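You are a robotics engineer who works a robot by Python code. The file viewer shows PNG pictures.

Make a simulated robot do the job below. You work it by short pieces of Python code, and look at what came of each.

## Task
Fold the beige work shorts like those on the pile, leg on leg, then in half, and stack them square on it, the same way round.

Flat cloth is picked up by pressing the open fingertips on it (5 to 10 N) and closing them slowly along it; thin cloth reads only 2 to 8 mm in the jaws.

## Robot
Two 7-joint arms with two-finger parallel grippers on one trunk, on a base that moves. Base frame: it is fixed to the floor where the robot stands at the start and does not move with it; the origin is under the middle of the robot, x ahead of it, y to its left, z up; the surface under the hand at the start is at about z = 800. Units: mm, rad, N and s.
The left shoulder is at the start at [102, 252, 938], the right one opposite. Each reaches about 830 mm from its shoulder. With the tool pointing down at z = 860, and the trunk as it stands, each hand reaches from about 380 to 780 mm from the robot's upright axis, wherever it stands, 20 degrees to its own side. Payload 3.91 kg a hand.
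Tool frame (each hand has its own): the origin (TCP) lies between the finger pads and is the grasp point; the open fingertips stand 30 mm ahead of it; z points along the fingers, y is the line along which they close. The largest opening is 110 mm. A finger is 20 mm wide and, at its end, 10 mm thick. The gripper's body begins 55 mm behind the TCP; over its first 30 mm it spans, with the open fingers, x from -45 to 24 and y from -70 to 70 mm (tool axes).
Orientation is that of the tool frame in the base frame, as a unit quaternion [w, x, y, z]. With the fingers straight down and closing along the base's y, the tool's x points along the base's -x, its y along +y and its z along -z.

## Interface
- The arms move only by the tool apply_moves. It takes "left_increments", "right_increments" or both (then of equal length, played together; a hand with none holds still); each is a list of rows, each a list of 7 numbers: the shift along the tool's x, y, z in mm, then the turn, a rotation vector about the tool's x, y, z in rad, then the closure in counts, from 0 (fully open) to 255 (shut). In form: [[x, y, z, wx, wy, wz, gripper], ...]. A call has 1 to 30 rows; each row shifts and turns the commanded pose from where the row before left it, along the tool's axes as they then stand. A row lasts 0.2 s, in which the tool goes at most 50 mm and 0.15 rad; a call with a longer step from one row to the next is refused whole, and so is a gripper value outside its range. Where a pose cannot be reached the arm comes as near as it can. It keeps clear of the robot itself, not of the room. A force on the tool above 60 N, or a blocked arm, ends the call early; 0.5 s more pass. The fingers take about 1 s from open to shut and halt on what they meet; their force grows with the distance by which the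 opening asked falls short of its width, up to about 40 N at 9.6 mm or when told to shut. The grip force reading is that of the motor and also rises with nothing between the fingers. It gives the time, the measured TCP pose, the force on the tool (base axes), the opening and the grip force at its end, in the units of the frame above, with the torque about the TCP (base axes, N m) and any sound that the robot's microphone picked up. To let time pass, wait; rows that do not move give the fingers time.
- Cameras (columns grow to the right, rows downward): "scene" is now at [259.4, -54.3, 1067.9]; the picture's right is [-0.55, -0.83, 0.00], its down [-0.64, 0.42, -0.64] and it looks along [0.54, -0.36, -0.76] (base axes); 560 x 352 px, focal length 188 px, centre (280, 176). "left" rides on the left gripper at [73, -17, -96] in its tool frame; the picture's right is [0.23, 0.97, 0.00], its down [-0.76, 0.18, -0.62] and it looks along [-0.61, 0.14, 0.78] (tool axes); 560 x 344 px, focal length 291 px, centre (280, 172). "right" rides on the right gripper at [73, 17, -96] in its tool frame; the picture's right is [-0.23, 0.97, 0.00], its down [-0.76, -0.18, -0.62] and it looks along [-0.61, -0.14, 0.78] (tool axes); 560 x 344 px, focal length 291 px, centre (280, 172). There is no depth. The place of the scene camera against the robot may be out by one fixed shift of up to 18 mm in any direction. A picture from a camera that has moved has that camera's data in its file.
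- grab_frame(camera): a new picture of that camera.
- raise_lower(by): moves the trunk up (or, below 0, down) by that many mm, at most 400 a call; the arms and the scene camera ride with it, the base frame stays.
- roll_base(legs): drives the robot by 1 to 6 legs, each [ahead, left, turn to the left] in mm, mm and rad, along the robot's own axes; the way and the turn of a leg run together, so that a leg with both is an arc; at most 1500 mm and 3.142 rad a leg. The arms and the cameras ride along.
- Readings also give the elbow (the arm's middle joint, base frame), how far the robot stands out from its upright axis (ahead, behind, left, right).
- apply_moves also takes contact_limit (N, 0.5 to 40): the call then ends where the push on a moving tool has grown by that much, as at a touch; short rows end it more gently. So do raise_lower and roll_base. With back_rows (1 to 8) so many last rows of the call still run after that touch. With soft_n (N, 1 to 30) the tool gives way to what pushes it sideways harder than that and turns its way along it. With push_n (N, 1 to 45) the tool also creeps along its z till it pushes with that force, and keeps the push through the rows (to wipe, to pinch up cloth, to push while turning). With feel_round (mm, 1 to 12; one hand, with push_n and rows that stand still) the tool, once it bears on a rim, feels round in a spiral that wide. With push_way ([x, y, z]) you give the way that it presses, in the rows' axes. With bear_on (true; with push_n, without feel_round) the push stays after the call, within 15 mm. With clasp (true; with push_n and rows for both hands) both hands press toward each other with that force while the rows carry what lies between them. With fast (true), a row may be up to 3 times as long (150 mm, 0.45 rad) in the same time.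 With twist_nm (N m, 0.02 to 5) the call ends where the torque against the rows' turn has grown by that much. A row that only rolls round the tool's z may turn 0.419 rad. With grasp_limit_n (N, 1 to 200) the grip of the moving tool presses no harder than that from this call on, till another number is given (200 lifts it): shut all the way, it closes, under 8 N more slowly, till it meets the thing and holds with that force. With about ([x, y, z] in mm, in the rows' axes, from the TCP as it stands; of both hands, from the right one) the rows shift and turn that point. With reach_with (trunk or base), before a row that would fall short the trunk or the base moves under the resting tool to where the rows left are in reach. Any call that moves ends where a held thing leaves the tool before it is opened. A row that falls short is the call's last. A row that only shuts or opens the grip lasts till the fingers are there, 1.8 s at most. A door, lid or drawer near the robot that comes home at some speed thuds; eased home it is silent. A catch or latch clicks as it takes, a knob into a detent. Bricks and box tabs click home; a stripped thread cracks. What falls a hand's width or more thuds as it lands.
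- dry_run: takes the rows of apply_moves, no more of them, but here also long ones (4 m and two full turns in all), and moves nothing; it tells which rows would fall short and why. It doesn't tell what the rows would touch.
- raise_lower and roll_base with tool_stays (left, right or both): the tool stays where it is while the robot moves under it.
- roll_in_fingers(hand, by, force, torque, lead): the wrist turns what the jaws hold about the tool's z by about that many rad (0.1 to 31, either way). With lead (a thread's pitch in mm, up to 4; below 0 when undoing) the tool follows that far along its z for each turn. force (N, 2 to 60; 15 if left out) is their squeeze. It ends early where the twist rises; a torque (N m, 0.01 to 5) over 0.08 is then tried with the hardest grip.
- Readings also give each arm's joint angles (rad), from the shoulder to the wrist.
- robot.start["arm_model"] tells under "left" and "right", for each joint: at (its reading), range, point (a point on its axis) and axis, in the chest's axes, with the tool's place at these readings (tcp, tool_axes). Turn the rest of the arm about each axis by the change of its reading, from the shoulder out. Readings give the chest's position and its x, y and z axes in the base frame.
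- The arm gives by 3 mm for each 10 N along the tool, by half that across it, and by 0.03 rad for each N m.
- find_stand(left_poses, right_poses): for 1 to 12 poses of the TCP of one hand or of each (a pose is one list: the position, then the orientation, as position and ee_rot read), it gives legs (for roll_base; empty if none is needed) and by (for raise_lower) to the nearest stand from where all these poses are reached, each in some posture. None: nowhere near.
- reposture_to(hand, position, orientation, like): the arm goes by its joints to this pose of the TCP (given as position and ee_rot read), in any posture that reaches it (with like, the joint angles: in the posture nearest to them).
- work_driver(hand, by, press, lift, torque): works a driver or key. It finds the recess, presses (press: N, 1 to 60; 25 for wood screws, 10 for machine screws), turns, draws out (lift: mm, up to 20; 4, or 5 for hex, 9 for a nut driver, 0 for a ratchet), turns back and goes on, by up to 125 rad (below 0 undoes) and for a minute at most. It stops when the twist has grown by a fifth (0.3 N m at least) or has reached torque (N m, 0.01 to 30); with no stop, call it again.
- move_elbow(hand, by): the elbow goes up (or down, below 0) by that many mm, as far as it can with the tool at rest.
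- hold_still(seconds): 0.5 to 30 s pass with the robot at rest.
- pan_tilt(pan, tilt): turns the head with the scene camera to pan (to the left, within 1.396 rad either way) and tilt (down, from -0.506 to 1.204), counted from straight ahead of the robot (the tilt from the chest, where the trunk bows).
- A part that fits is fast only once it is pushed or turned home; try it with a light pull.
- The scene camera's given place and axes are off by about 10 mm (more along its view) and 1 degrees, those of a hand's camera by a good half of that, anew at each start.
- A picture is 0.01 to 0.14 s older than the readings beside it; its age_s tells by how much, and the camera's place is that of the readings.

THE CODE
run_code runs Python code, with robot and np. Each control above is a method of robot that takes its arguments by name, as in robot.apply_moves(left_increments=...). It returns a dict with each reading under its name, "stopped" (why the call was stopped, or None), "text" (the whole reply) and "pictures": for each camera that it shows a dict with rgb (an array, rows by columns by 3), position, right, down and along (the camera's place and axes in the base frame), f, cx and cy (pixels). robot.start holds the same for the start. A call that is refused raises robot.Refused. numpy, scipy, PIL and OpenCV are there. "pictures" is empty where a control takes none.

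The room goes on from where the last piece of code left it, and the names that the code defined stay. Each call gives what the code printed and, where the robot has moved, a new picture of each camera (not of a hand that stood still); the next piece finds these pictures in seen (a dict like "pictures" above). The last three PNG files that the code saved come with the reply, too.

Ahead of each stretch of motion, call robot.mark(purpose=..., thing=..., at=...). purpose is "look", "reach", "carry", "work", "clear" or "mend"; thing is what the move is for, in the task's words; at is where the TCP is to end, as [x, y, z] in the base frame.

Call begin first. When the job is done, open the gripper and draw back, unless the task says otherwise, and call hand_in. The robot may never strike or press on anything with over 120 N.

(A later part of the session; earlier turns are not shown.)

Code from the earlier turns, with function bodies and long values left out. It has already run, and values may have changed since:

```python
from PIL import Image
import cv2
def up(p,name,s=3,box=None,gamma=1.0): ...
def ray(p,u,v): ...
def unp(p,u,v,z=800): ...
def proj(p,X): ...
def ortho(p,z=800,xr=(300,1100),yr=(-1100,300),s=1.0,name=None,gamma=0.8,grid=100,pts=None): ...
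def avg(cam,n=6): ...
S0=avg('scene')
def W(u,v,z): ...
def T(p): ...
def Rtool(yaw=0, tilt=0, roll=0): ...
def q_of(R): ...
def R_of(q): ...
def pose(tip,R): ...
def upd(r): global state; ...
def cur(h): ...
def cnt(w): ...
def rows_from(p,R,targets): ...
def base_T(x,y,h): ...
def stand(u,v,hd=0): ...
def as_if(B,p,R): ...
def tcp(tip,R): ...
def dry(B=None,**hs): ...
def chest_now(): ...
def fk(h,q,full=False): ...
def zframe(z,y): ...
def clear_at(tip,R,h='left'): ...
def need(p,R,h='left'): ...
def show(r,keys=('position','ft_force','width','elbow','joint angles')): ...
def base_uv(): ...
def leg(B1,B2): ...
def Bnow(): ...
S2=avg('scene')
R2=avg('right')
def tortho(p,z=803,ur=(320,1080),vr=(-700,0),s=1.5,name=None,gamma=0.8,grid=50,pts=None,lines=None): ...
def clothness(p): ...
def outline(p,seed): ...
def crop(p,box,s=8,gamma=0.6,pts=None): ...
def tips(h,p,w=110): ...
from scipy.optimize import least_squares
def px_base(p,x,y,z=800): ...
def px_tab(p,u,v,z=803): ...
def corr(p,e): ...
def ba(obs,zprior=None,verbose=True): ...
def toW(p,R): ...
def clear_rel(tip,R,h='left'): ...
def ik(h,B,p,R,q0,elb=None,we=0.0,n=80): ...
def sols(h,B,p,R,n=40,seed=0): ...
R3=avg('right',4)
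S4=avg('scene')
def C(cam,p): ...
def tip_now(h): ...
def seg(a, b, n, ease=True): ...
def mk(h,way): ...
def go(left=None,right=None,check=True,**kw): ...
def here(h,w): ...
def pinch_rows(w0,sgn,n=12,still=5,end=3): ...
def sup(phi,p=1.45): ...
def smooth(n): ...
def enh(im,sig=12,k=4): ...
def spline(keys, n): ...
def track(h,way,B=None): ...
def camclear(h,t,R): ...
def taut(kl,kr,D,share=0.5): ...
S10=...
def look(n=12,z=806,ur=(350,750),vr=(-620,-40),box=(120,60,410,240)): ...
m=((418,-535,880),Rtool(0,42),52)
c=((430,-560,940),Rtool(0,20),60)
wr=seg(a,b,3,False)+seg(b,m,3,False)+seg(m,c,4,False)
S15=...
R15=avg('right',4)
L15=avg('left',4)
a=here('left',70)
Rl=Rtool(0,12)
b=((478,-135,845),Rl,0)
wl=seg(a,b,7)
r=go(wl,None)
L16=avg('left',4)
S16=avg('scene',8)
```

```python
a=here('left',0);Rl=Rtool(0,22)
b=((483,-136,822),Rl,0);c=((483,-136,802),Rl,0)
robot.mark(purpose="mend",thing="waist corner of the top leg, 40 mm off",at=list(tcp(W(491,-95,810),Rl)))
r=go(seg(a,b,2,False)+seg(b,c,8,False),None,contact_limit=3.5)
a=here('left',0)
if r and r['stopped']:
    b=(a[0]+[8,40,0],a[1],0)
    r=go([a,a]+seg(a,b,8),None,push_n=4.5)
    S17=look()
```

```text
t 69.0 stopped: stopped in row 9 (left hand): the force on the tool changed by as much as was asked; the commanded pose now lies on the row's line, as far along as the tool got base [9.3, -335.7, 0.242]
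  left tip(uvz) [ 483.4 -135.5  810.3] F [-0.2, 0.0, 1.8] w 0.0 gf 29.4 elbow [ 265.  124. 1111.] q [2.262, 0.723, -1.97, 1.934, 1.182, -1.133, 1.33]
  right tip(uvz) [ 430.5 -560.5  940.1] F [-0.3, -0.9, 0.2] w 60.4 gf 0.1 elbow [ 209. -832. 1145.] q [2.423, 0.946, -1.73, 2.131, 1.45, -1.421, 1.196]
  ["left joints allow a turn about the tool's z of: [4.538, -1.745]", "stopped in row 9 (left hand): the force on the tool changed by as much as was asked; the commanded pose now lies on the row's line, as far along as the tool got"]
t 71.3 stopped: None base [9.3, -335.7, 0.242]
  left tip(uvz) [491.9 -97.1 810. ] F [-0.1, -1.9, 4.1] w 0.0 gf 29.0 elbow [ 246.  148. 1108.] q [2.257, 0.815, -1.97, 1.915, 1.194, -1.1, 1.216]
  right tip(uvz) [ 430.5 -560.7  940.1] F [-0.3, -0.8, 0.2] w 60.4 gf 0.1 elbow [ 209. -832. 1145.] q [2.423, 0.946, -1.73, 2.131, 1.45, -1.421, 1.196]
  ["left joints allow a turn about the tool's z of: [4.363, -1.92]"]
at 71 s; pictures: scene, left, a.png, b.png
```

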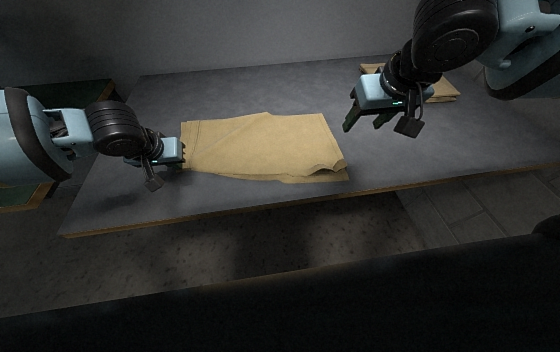

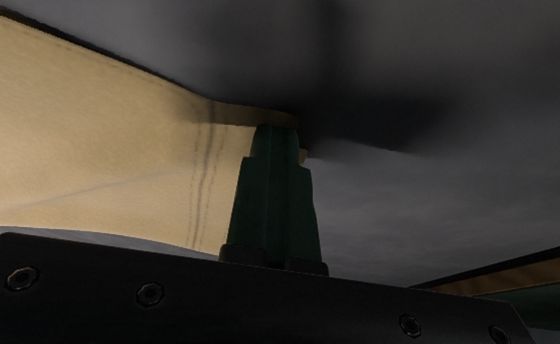

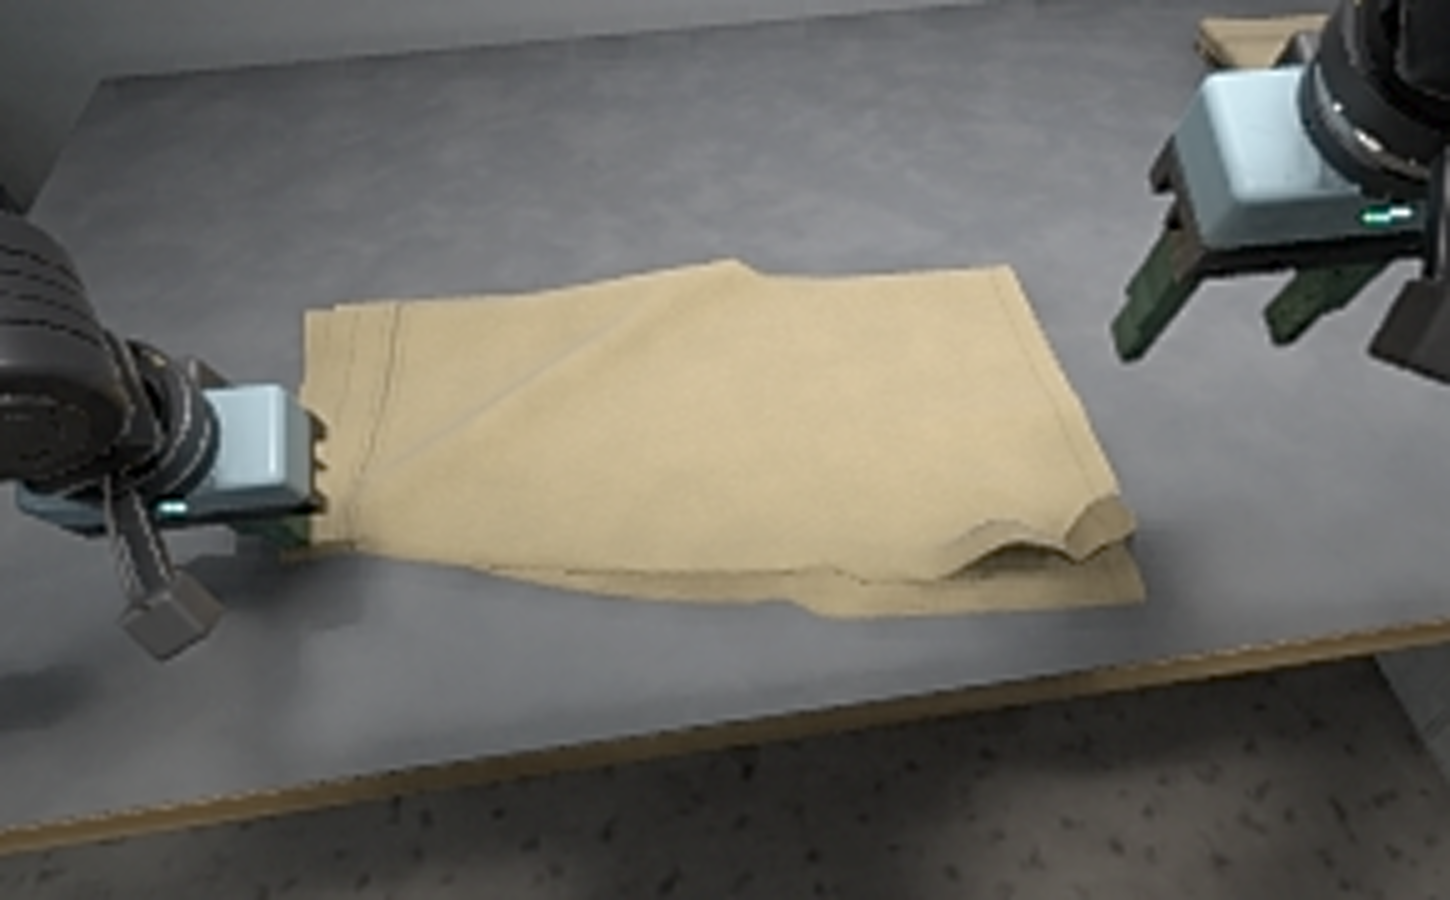

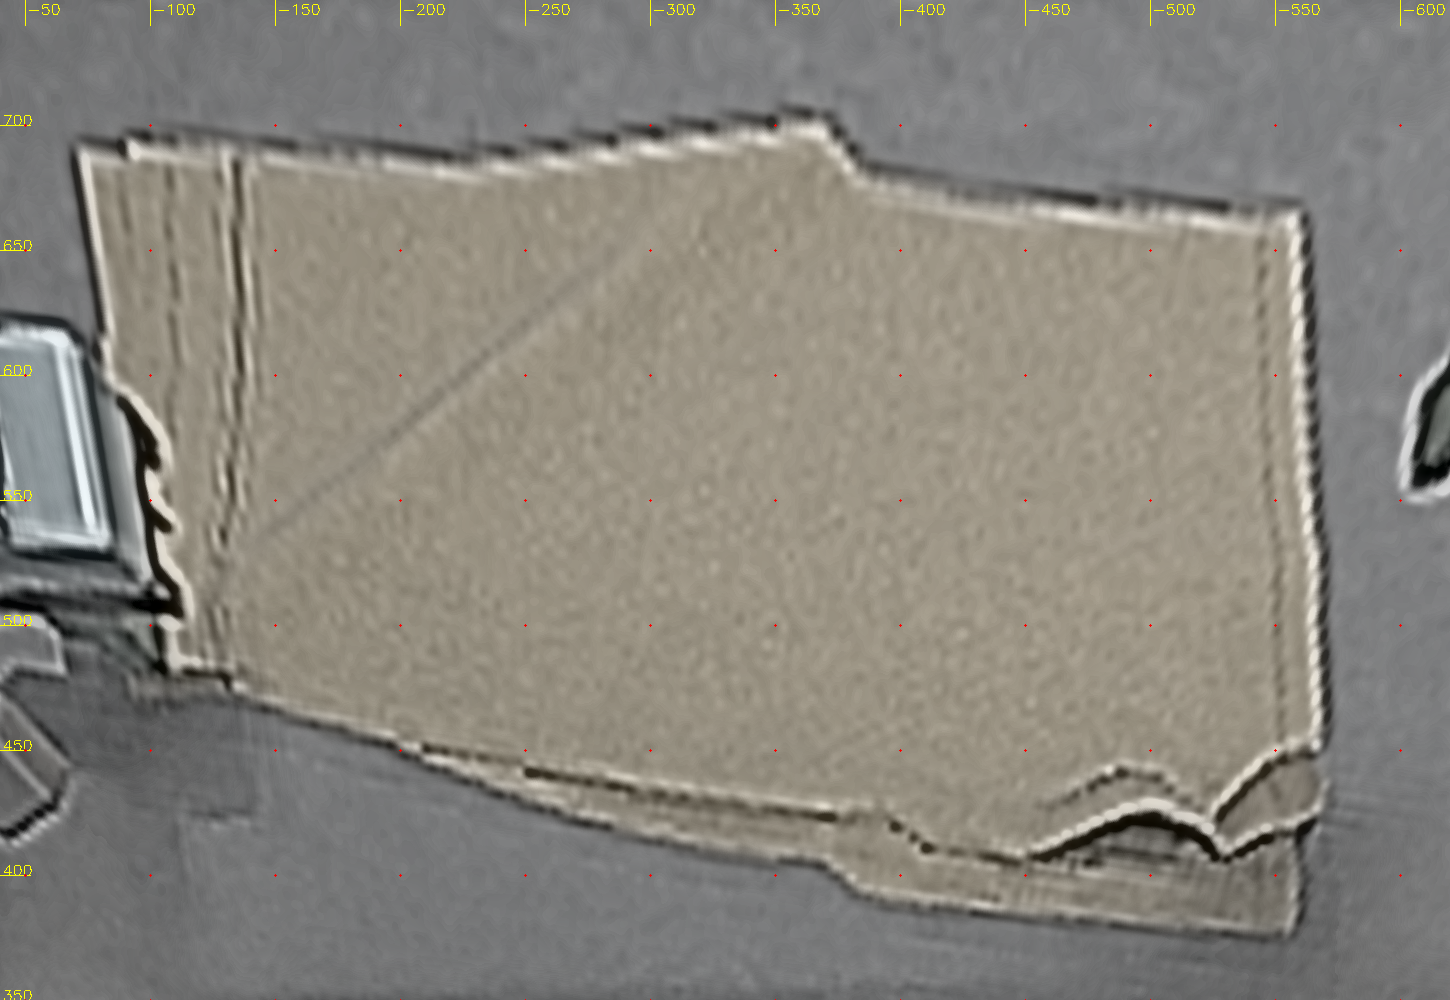

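```python
a=here('right',60);Rr=Rtool(0,0)
b=((440,-510,880),Rr,0)
robot.mark(purpose="mend",thing="rucked hem corner of the top leg",at=list(tcp(W(*b[0]),b[1])))
r=go(None,seg(a,b,5))
R18=avg('right',4)
up(R18,'a.png',4,box=(100,0,460,200),gamma=0.7)
tortho(C('right',R18),z=812,ur=(360,520),vr=(-620,-400),s=5,grid=20,name='b.png');
```

```text
t 73.0 stopped: None base [9.3, -335.7, 0.242]
  left tip(uvz) [492.  -97.  810.1] F [-0.1, -1.7, 3.7] w 0.0 gf 28.9 elbow [ 246.  148. 1108.] q [2.257, 0.815, -1.972, 1.913, 1.192, -1.1, 1.218]
  right tip(uvz) [ 440.3 -509.7  879.9] F [0.2, -0.2, 0.3] w 0.0 gf 30.2 elbow [ 273. -767. 1128.] q [2.29, 0.682, -1.761, 1.789, 1.691, -1.468, 1.089]
  ["right joints allow a turn about the tool's z of: [1.92, -4.014]"]
at 73 s; pictures: scene, right, a.png, b.png
```

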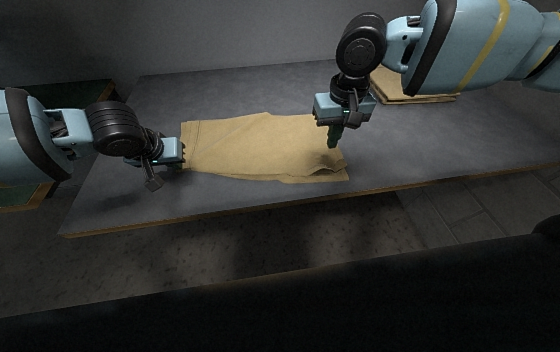

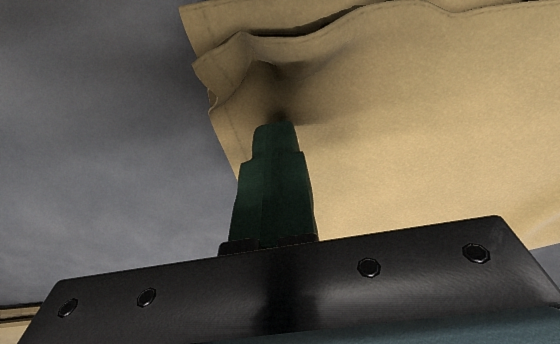

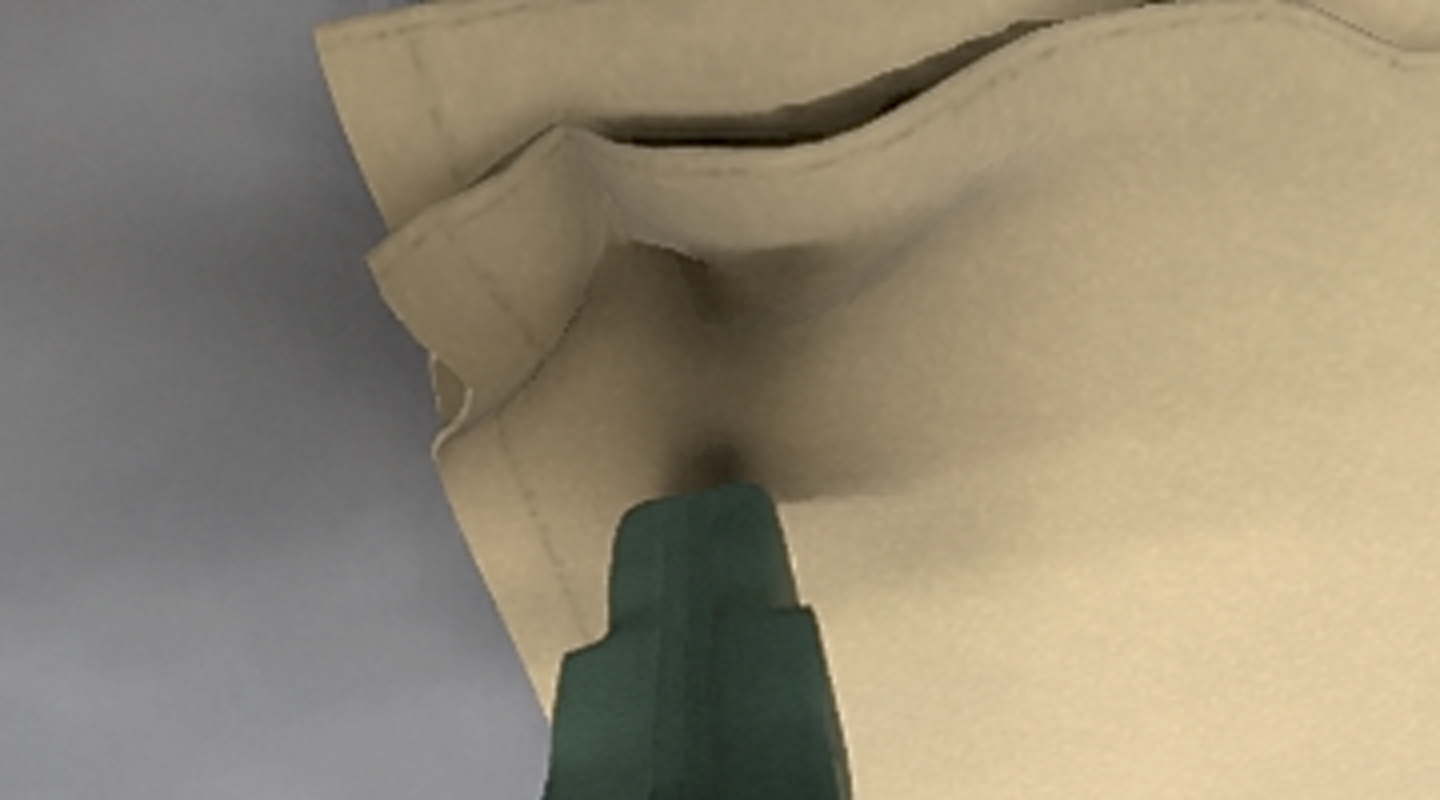

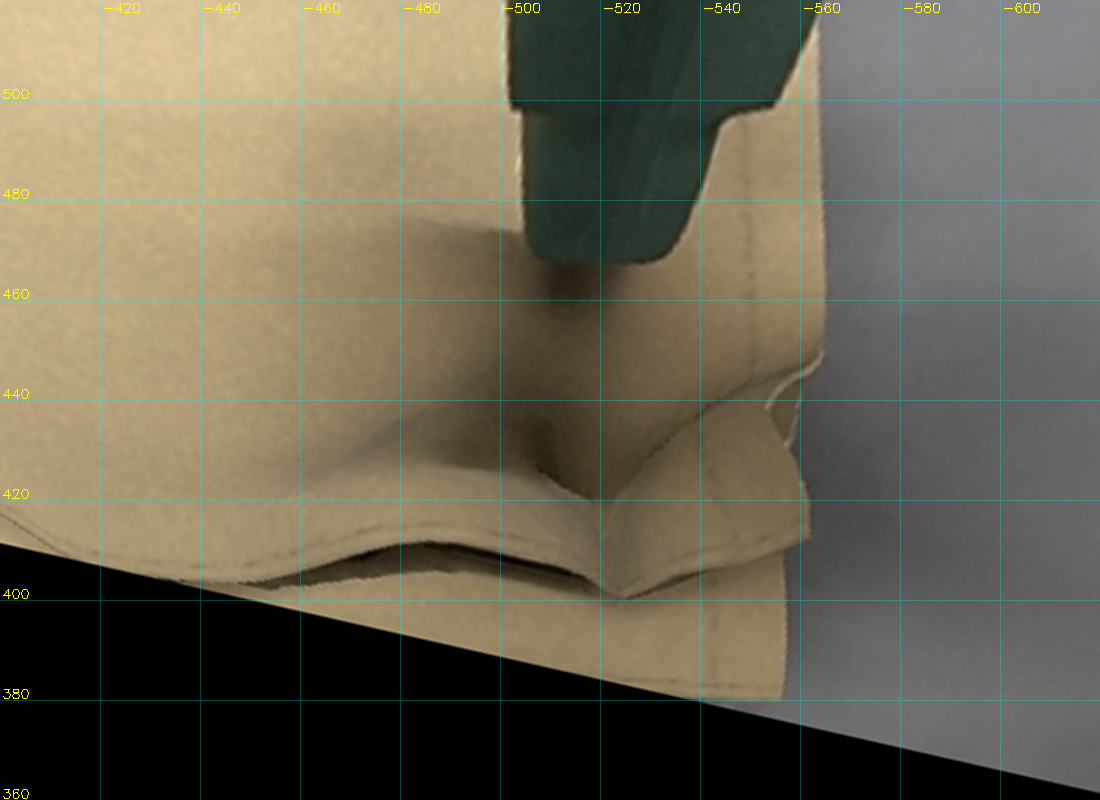

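```python
a=here('right',0);Rr=Rtool(0,0)
b=((419,-548,845),Rr,0);c=((413,-550,822),Rr,0);d_=((411,-551,804),Rr,0)
robot.mark(purpose="mend",thing="rucked hem corner of the top leg",at=list(tcp(W(390,-566,810),Rr)))
r=go(None,seg(a,b,3))
r=go(None,seg(here('right',0),c,4,False)+seg(c,d_,7,False),contact_limit=3)
a=here('right',0)
if r and r['stopped']:
    b=(a[0]+[-22,-15,0],a[1],0)
    r=go(None,[a]+seg(a,b,6),push_n=3)
    R19=avg('right',4);S19=look()
    up(R19,'c.png',4,box=(100,0,460,200),gamma=0.7)
```

```text
t 74.1 stopped: None base [9.3, -335.7, 0.242]
  left tip(uvz) [492.1 -96.9 810. ] F [0.2, -1.9, 4.2] w 0.0 gf 29.6 elbow [ 246.  148. 1108.] q [2.255, 0.815, -1.972, 1.913, 1.192, -1.1, 1.218]
  right tip(uvz) [ 418.5 -548.5  844.3] F [0.3, -0.4, 0.2] w 0.0 gf 31.1 elbow [ 247. -802. 1109.] q [2.239, 0.813, -1.792, 1.899, 1.614, -1.421, 1.073]
  ["right joints allow a turn about the tool's z of: [1.92, -4.014]"]
t 76.7 stopped: None base [9.3, -335.7, 0.242]
  left tip(uvz) [492. -97. 810.] F [0.1, -1.6, 4.1] w 0.0 gf 29.0 elbow [ 246.  147. 1108.] q [2.255, 0.813, -1.972, 1.911, 1.192, -1.098, 1.218]
  right tip(uvz) [ 411.6 -550.6  805.5] F [0.0, -0.3, 2.1] w 0.0 gf 30.4 elbow [ 247. -803. 1093.] q [2.178, 0.819, -1.838, 1.913, 1.541, -1.351, 1.091]
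  ["right joints allow a turn about the tool's z of: [1.92, -4.014]"]
at 77 s; pictures: scene, right
```

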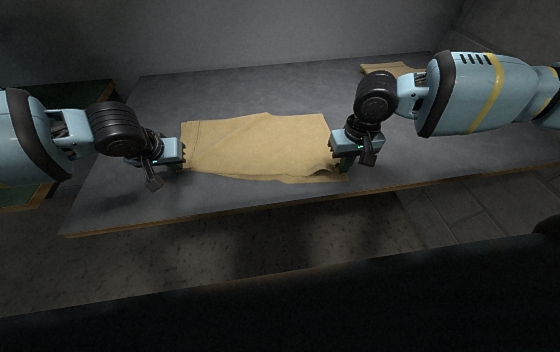

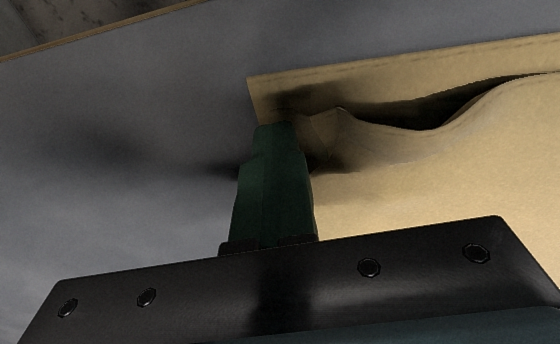

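```python
a=here('right',0)
b=(a[0]+[-20,-18,0],a[1],0)
r=go(None,[a]+seg(a,b,6),push_n=3)
R19=avg('right',4);S19=look()
up(R19,'c.png',4,box=(150,20,560,220),gamma=0.7)
```

```text
t 78.5 stopped: None base [9.3, -335.7, 0.242]
  left tip(uvz) [492.  -97.  810.1] F [0.3, -1.3, 3.9] w 0.0 gf 29.1 elbow [ 246.  147. 1108.] q [2.255, 0.813, -1.972, 1.913, 1.192, -1.098, 1.218]
  right tip(uvz) [ 390.6 -568.7  804.2] F [0.7, 0.0, 1.8] w 0.0 gf 30.8 elbow [ 229. -823. 1091.] q [2.178, 0.899, -1.843, 1.998, 1.518, -1.354, 1.1]
  ["right joints allow a turn about the tool's z of: [1.92, -4.014]"]
at 79 s; pictures: scene, right, a.png, b.png, c.png
```

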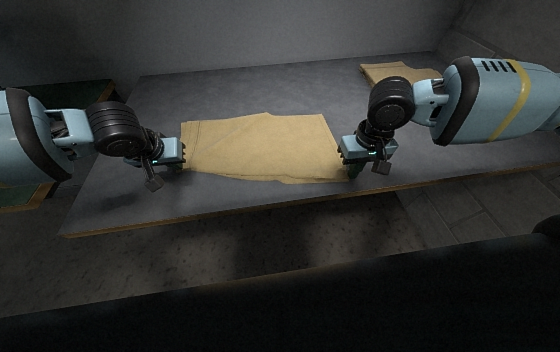

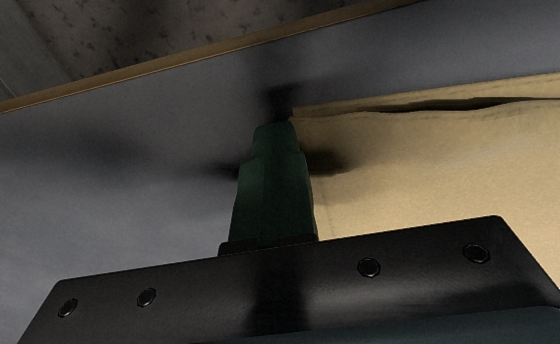

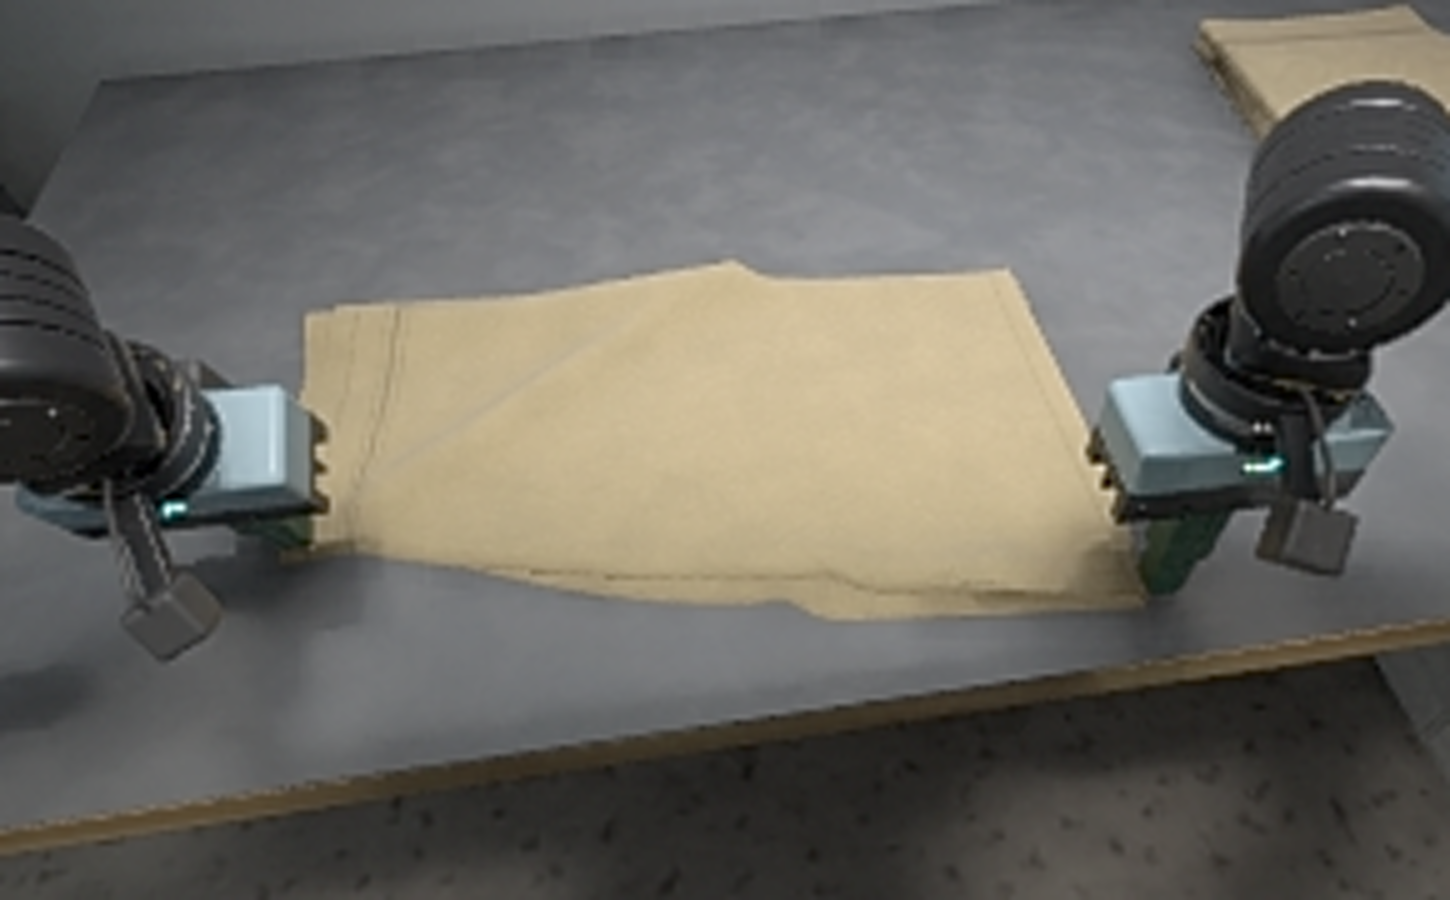

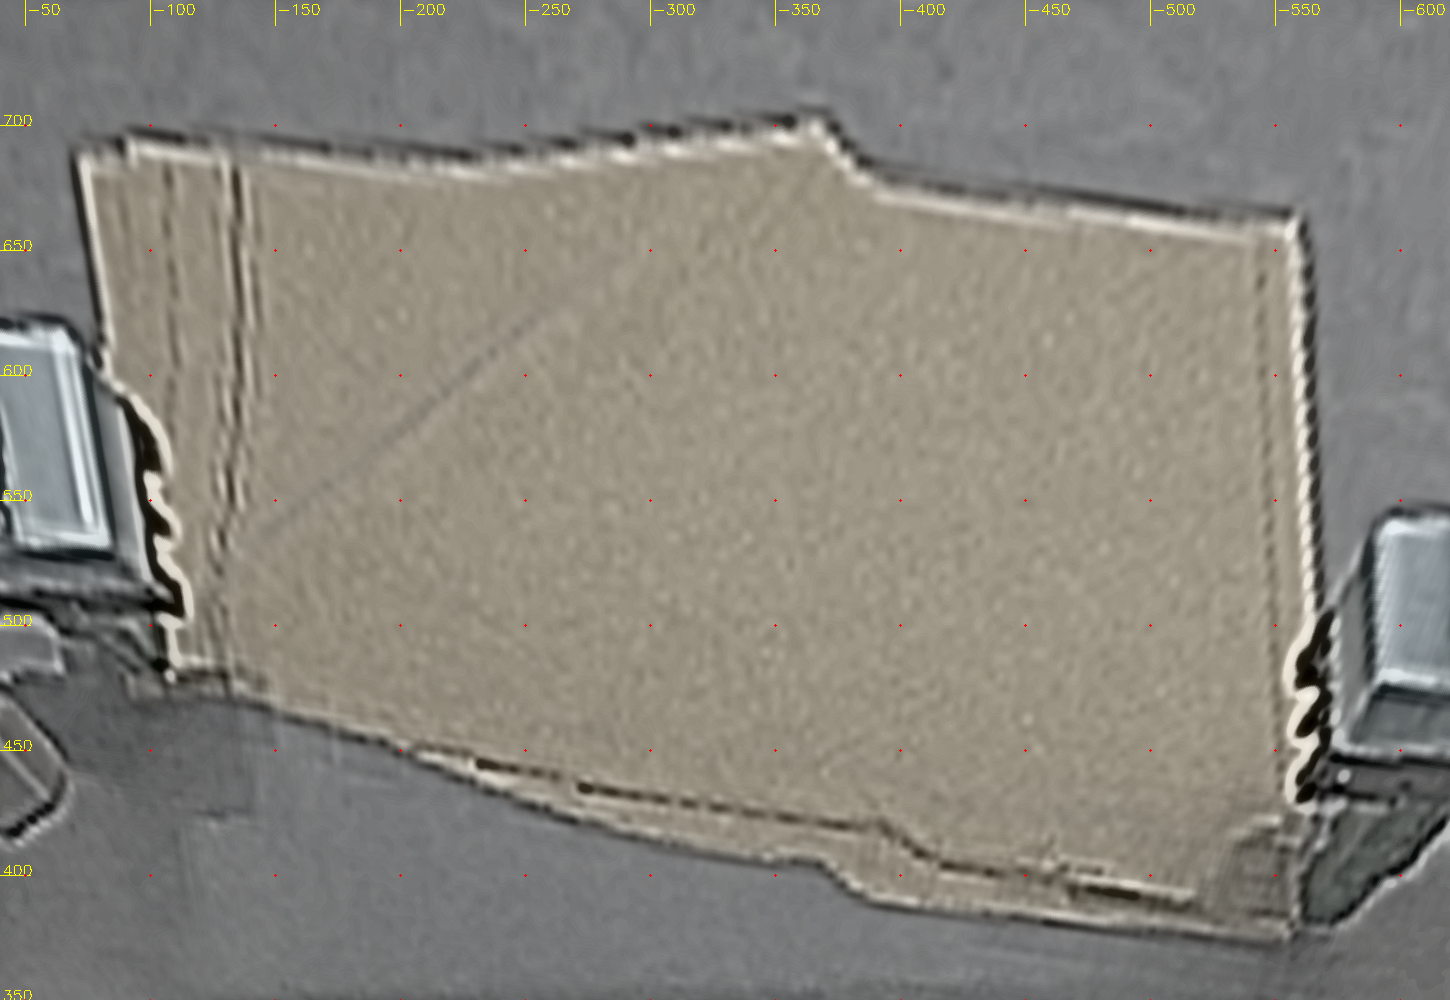

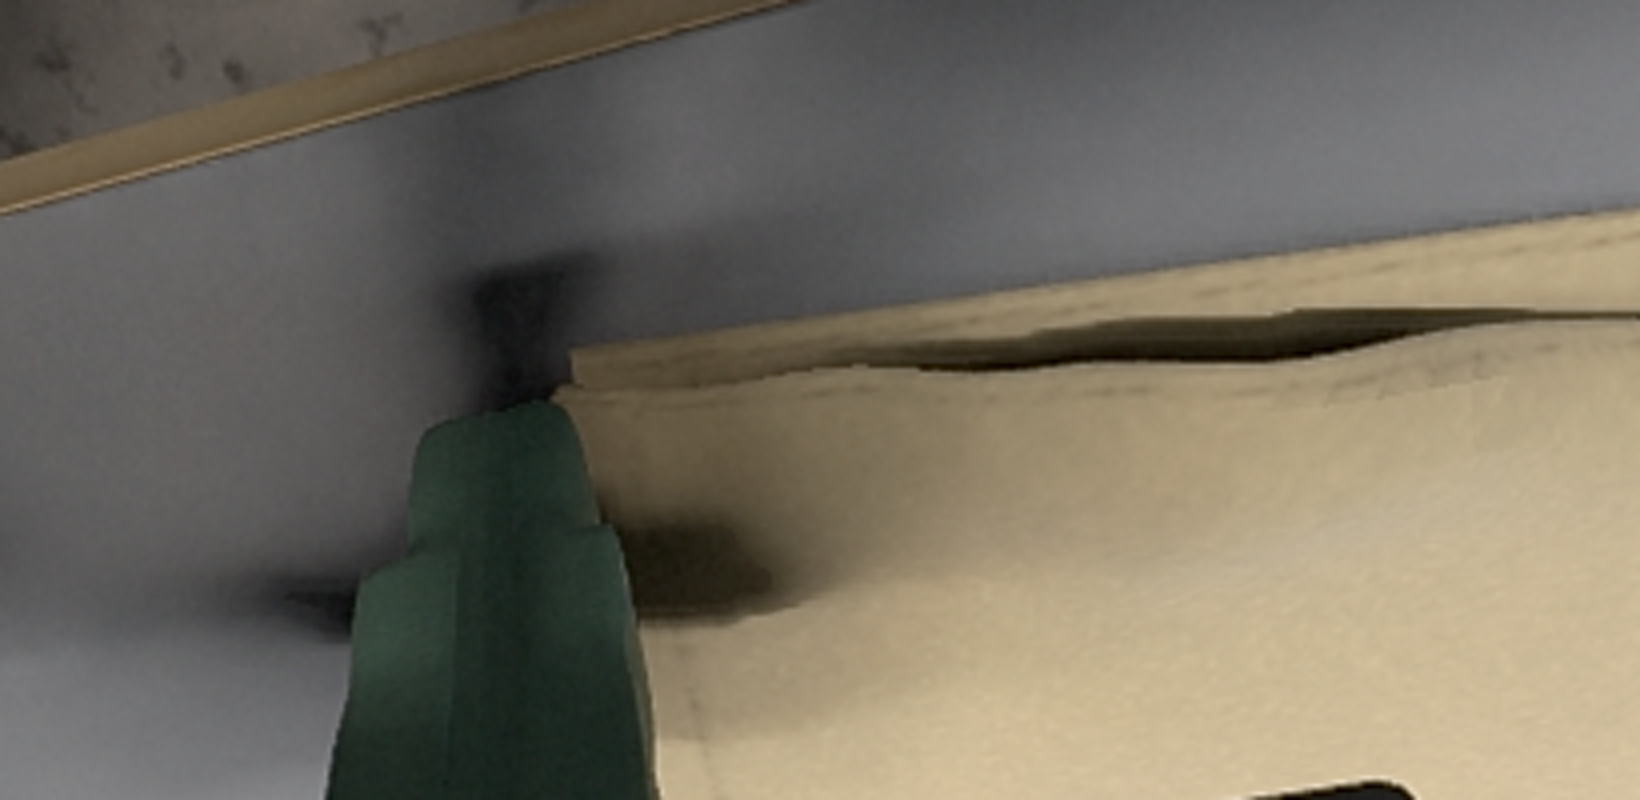

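```python
a=crop(S2,(355,60,485,125),11,0.7);b=crop(S10,(345,50,475,115),11,0.7)
Image.fromarray(a).save('a.png');Image.fromarray(b).save('b.png')
Image.fromarray(crop(R2,(70,160,270,265),7,0.7)).save('c.png')
```

```text
at 79 s; pictures: a.png, b.png, c.png
```

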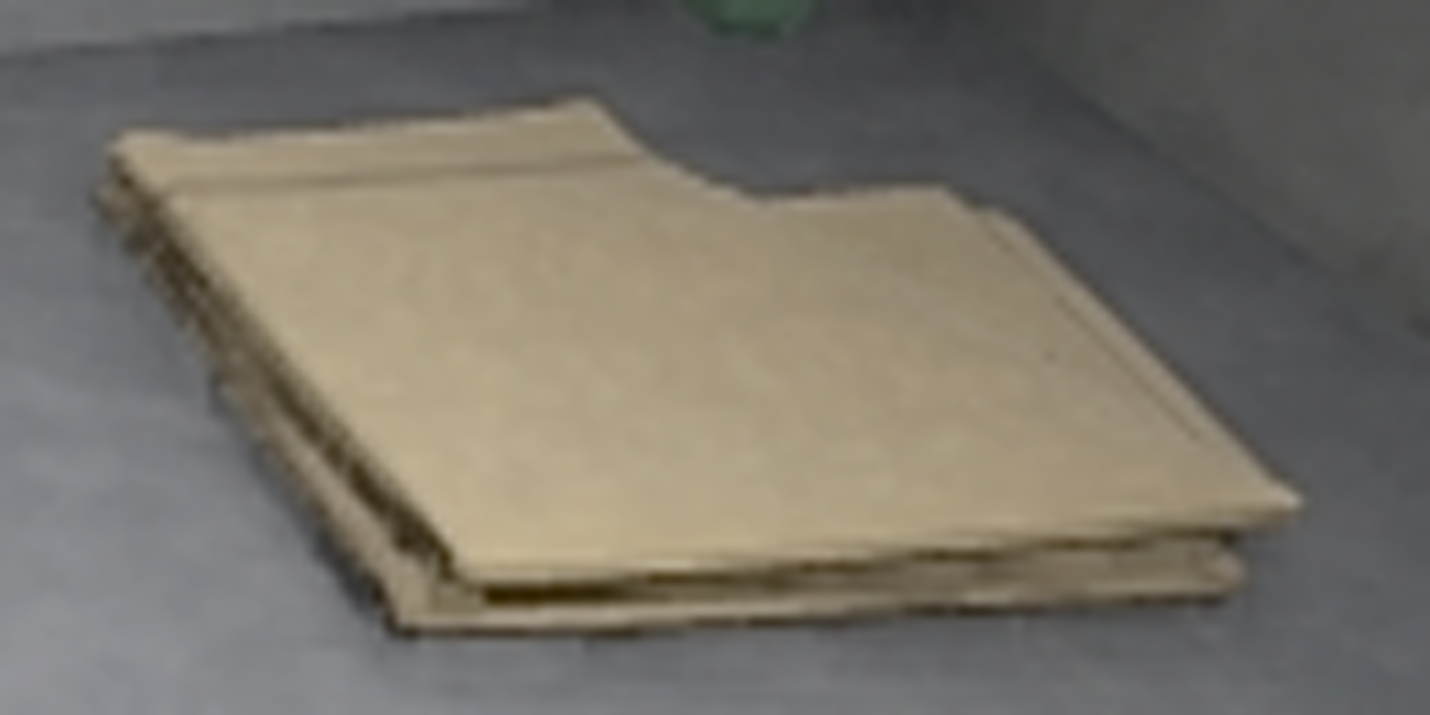

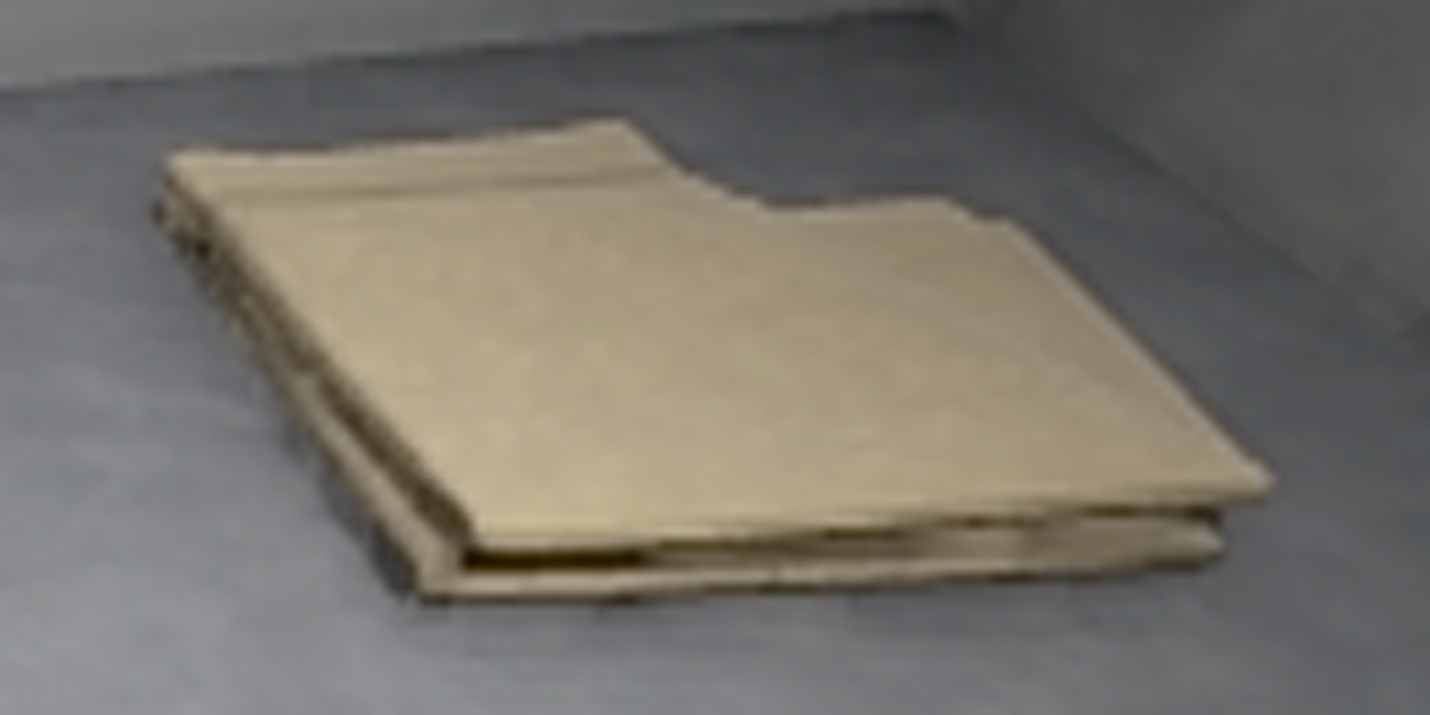

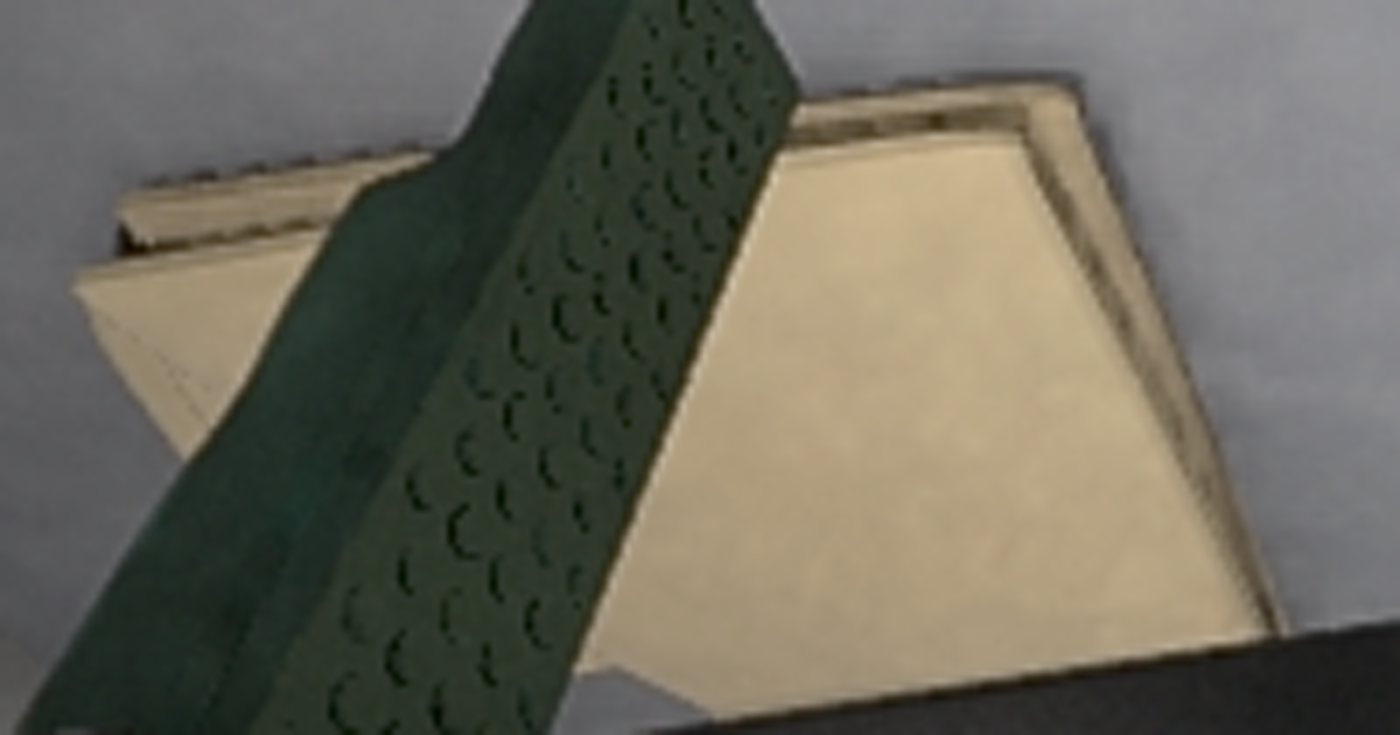

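```python
pv={}
def addv(cam,p,box,s,d):
    for n,(x,y) in d.items(): pv.setdefault(n,[]).append((cam,p,np.array([box[0]+x/s,box[1]+y/s])))
addv('scene',S4,(375,80),9,dict(wl=(135,187),wr=(595,150),notch=(770,260),hem=(940,243),hem2=(1005,271),nr=(1377,618),nl=(535,690),nl2=(475,738),nr2=(1317,685)))
addv('scene',S0,(260,18),12,dict(wl=(118,208),wr=(455,105),hem=(745,105),nr=(1160,188),nl=(720,380),nl2=(680,450),nr2=(1160,258)))
addv('scene',S2,(355,60),11,dict(wl=(115,138),wr=(590,100),notch=(762,202),hem=(940,188),hem2=(1003,211),nr=(1303,498),nl=(458,575),nl2=(400,625),nr2=(1245,578)))
addv('scene',S10,(345,50),11,dict(wl=(168,155),wr=(620,120),notch=(775,209),hem=(945,198),hem2=(1012,221),nr=(1273,480),nl=(475,535),nl2=(422,595),nr2=(1222,545)))
addv('right',R2,(70,160),7,dict(nl=(1020,143),nl2=(1072,88),nr=(75,288),nr2=(117,212),notch=(618,667)))
addv('right',R3,(0,0),2.5,dict(wl=(331,435),wr=(72,492)))
def tri(L):
    x0=unp(C(L[0][0],L[0][1]),*L[0][2],825)
    s=least_squares(lambda X:np.concatenate([proj(C(c,p),X)-uv for c,p,uv in L]),x0);return s.x,np.sqrt(np.mean(s.fun**2))
PILE={}
for n,L in pv.items():
    Xp,e=tri(L);PILE[n]=T(Xp);print(n,T(Xp).round(),round(e,2))
a=tortho(C('scene',S4),z=828,ur=(620,1000),vr=(-1160,-760),s=2.5,name='a.png',pts=list(PILE.values()))
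```

```text
wl [ 939. -800.  829.] 0.29
wr [ 942. -992.  829.] 0.67
notch [  863. -1016.   826.] 0.3
hem [  864. -1085.   825.] 0.21
hem2 [  846. -1099.   824.] 0.09
nr [  668. -1073.   828.] 0.4
nl [ 681. -805.  825.] 0.46
nl2 [ 678. -793.  809.] 0.19
nr2 [  658. -1063.   810.] 0.37
at 79 s; pictures: a.png
```

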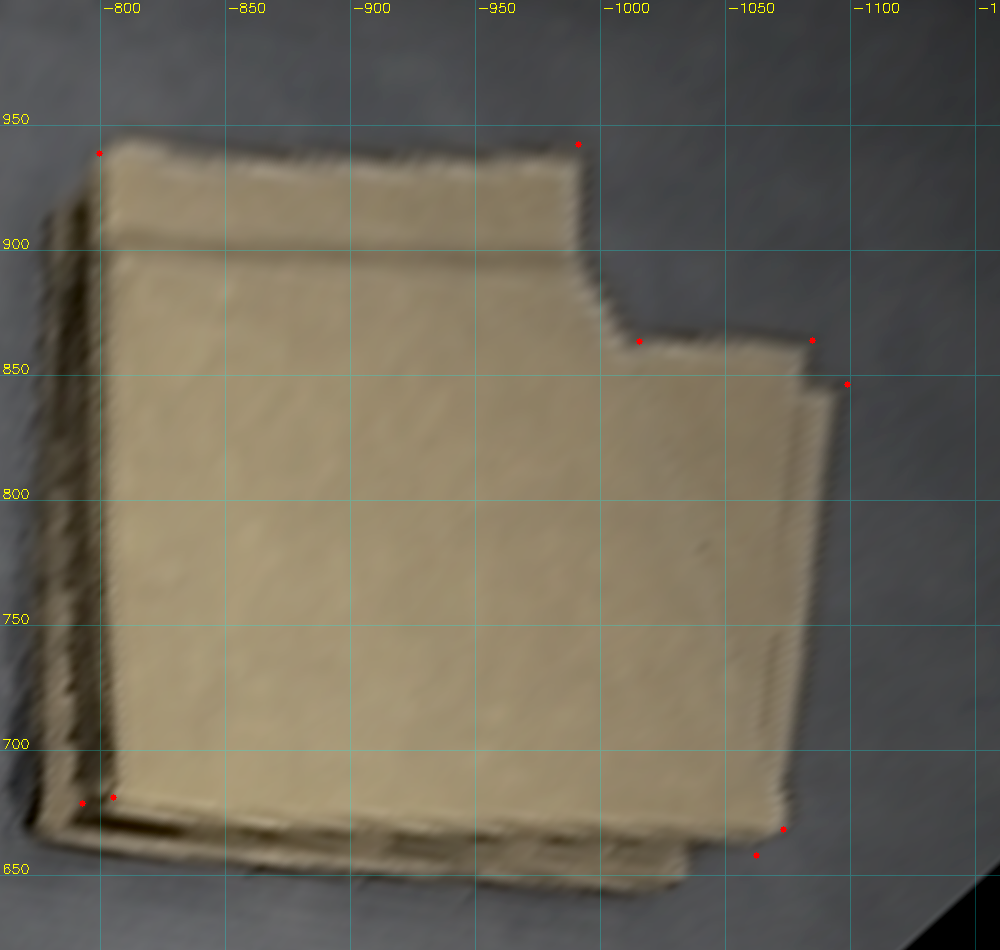

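```python
def enh2(im,sig=10,k=8):
    g=im.astype(np.float32).mean(-1);m=(im[...,0].astype(float)-im[...,2]>25).astype(np.float32)
    m=cv2.erode(m,np.ones((9,9)))
    b=cv2.GaussianBlur(g*m,(0,0),sig)/np.maximum(cv2.GaussianBlur(m,(0,0),sig),1e-3)
    return np.clip(128+k*(g-b),0,255).astype(np.uint8)
kw=dict(z=826,ur=(640,980),vr=(-1130,-770),s=2.2,grid=0)
ims=[enh2(tortho(C(c,p),**kw),14,12) for c,p in(('scene',S4),('scene',S10),('right',R2),('right',R3))]
Image.fromarray(np.vstack([np.hstack(ims[:2]),np.hstack(ims[2:])])).save('a.png')
Image.fromarray(crop(R15,(0,185,230,270),7,0.8)).save('b.png')
Image.fromarray(crop(R3,(0,60,150,210),8,0.9)).save('c.png')
```

```text
at 79 s; pictures: a.png, b.png, c.png
```

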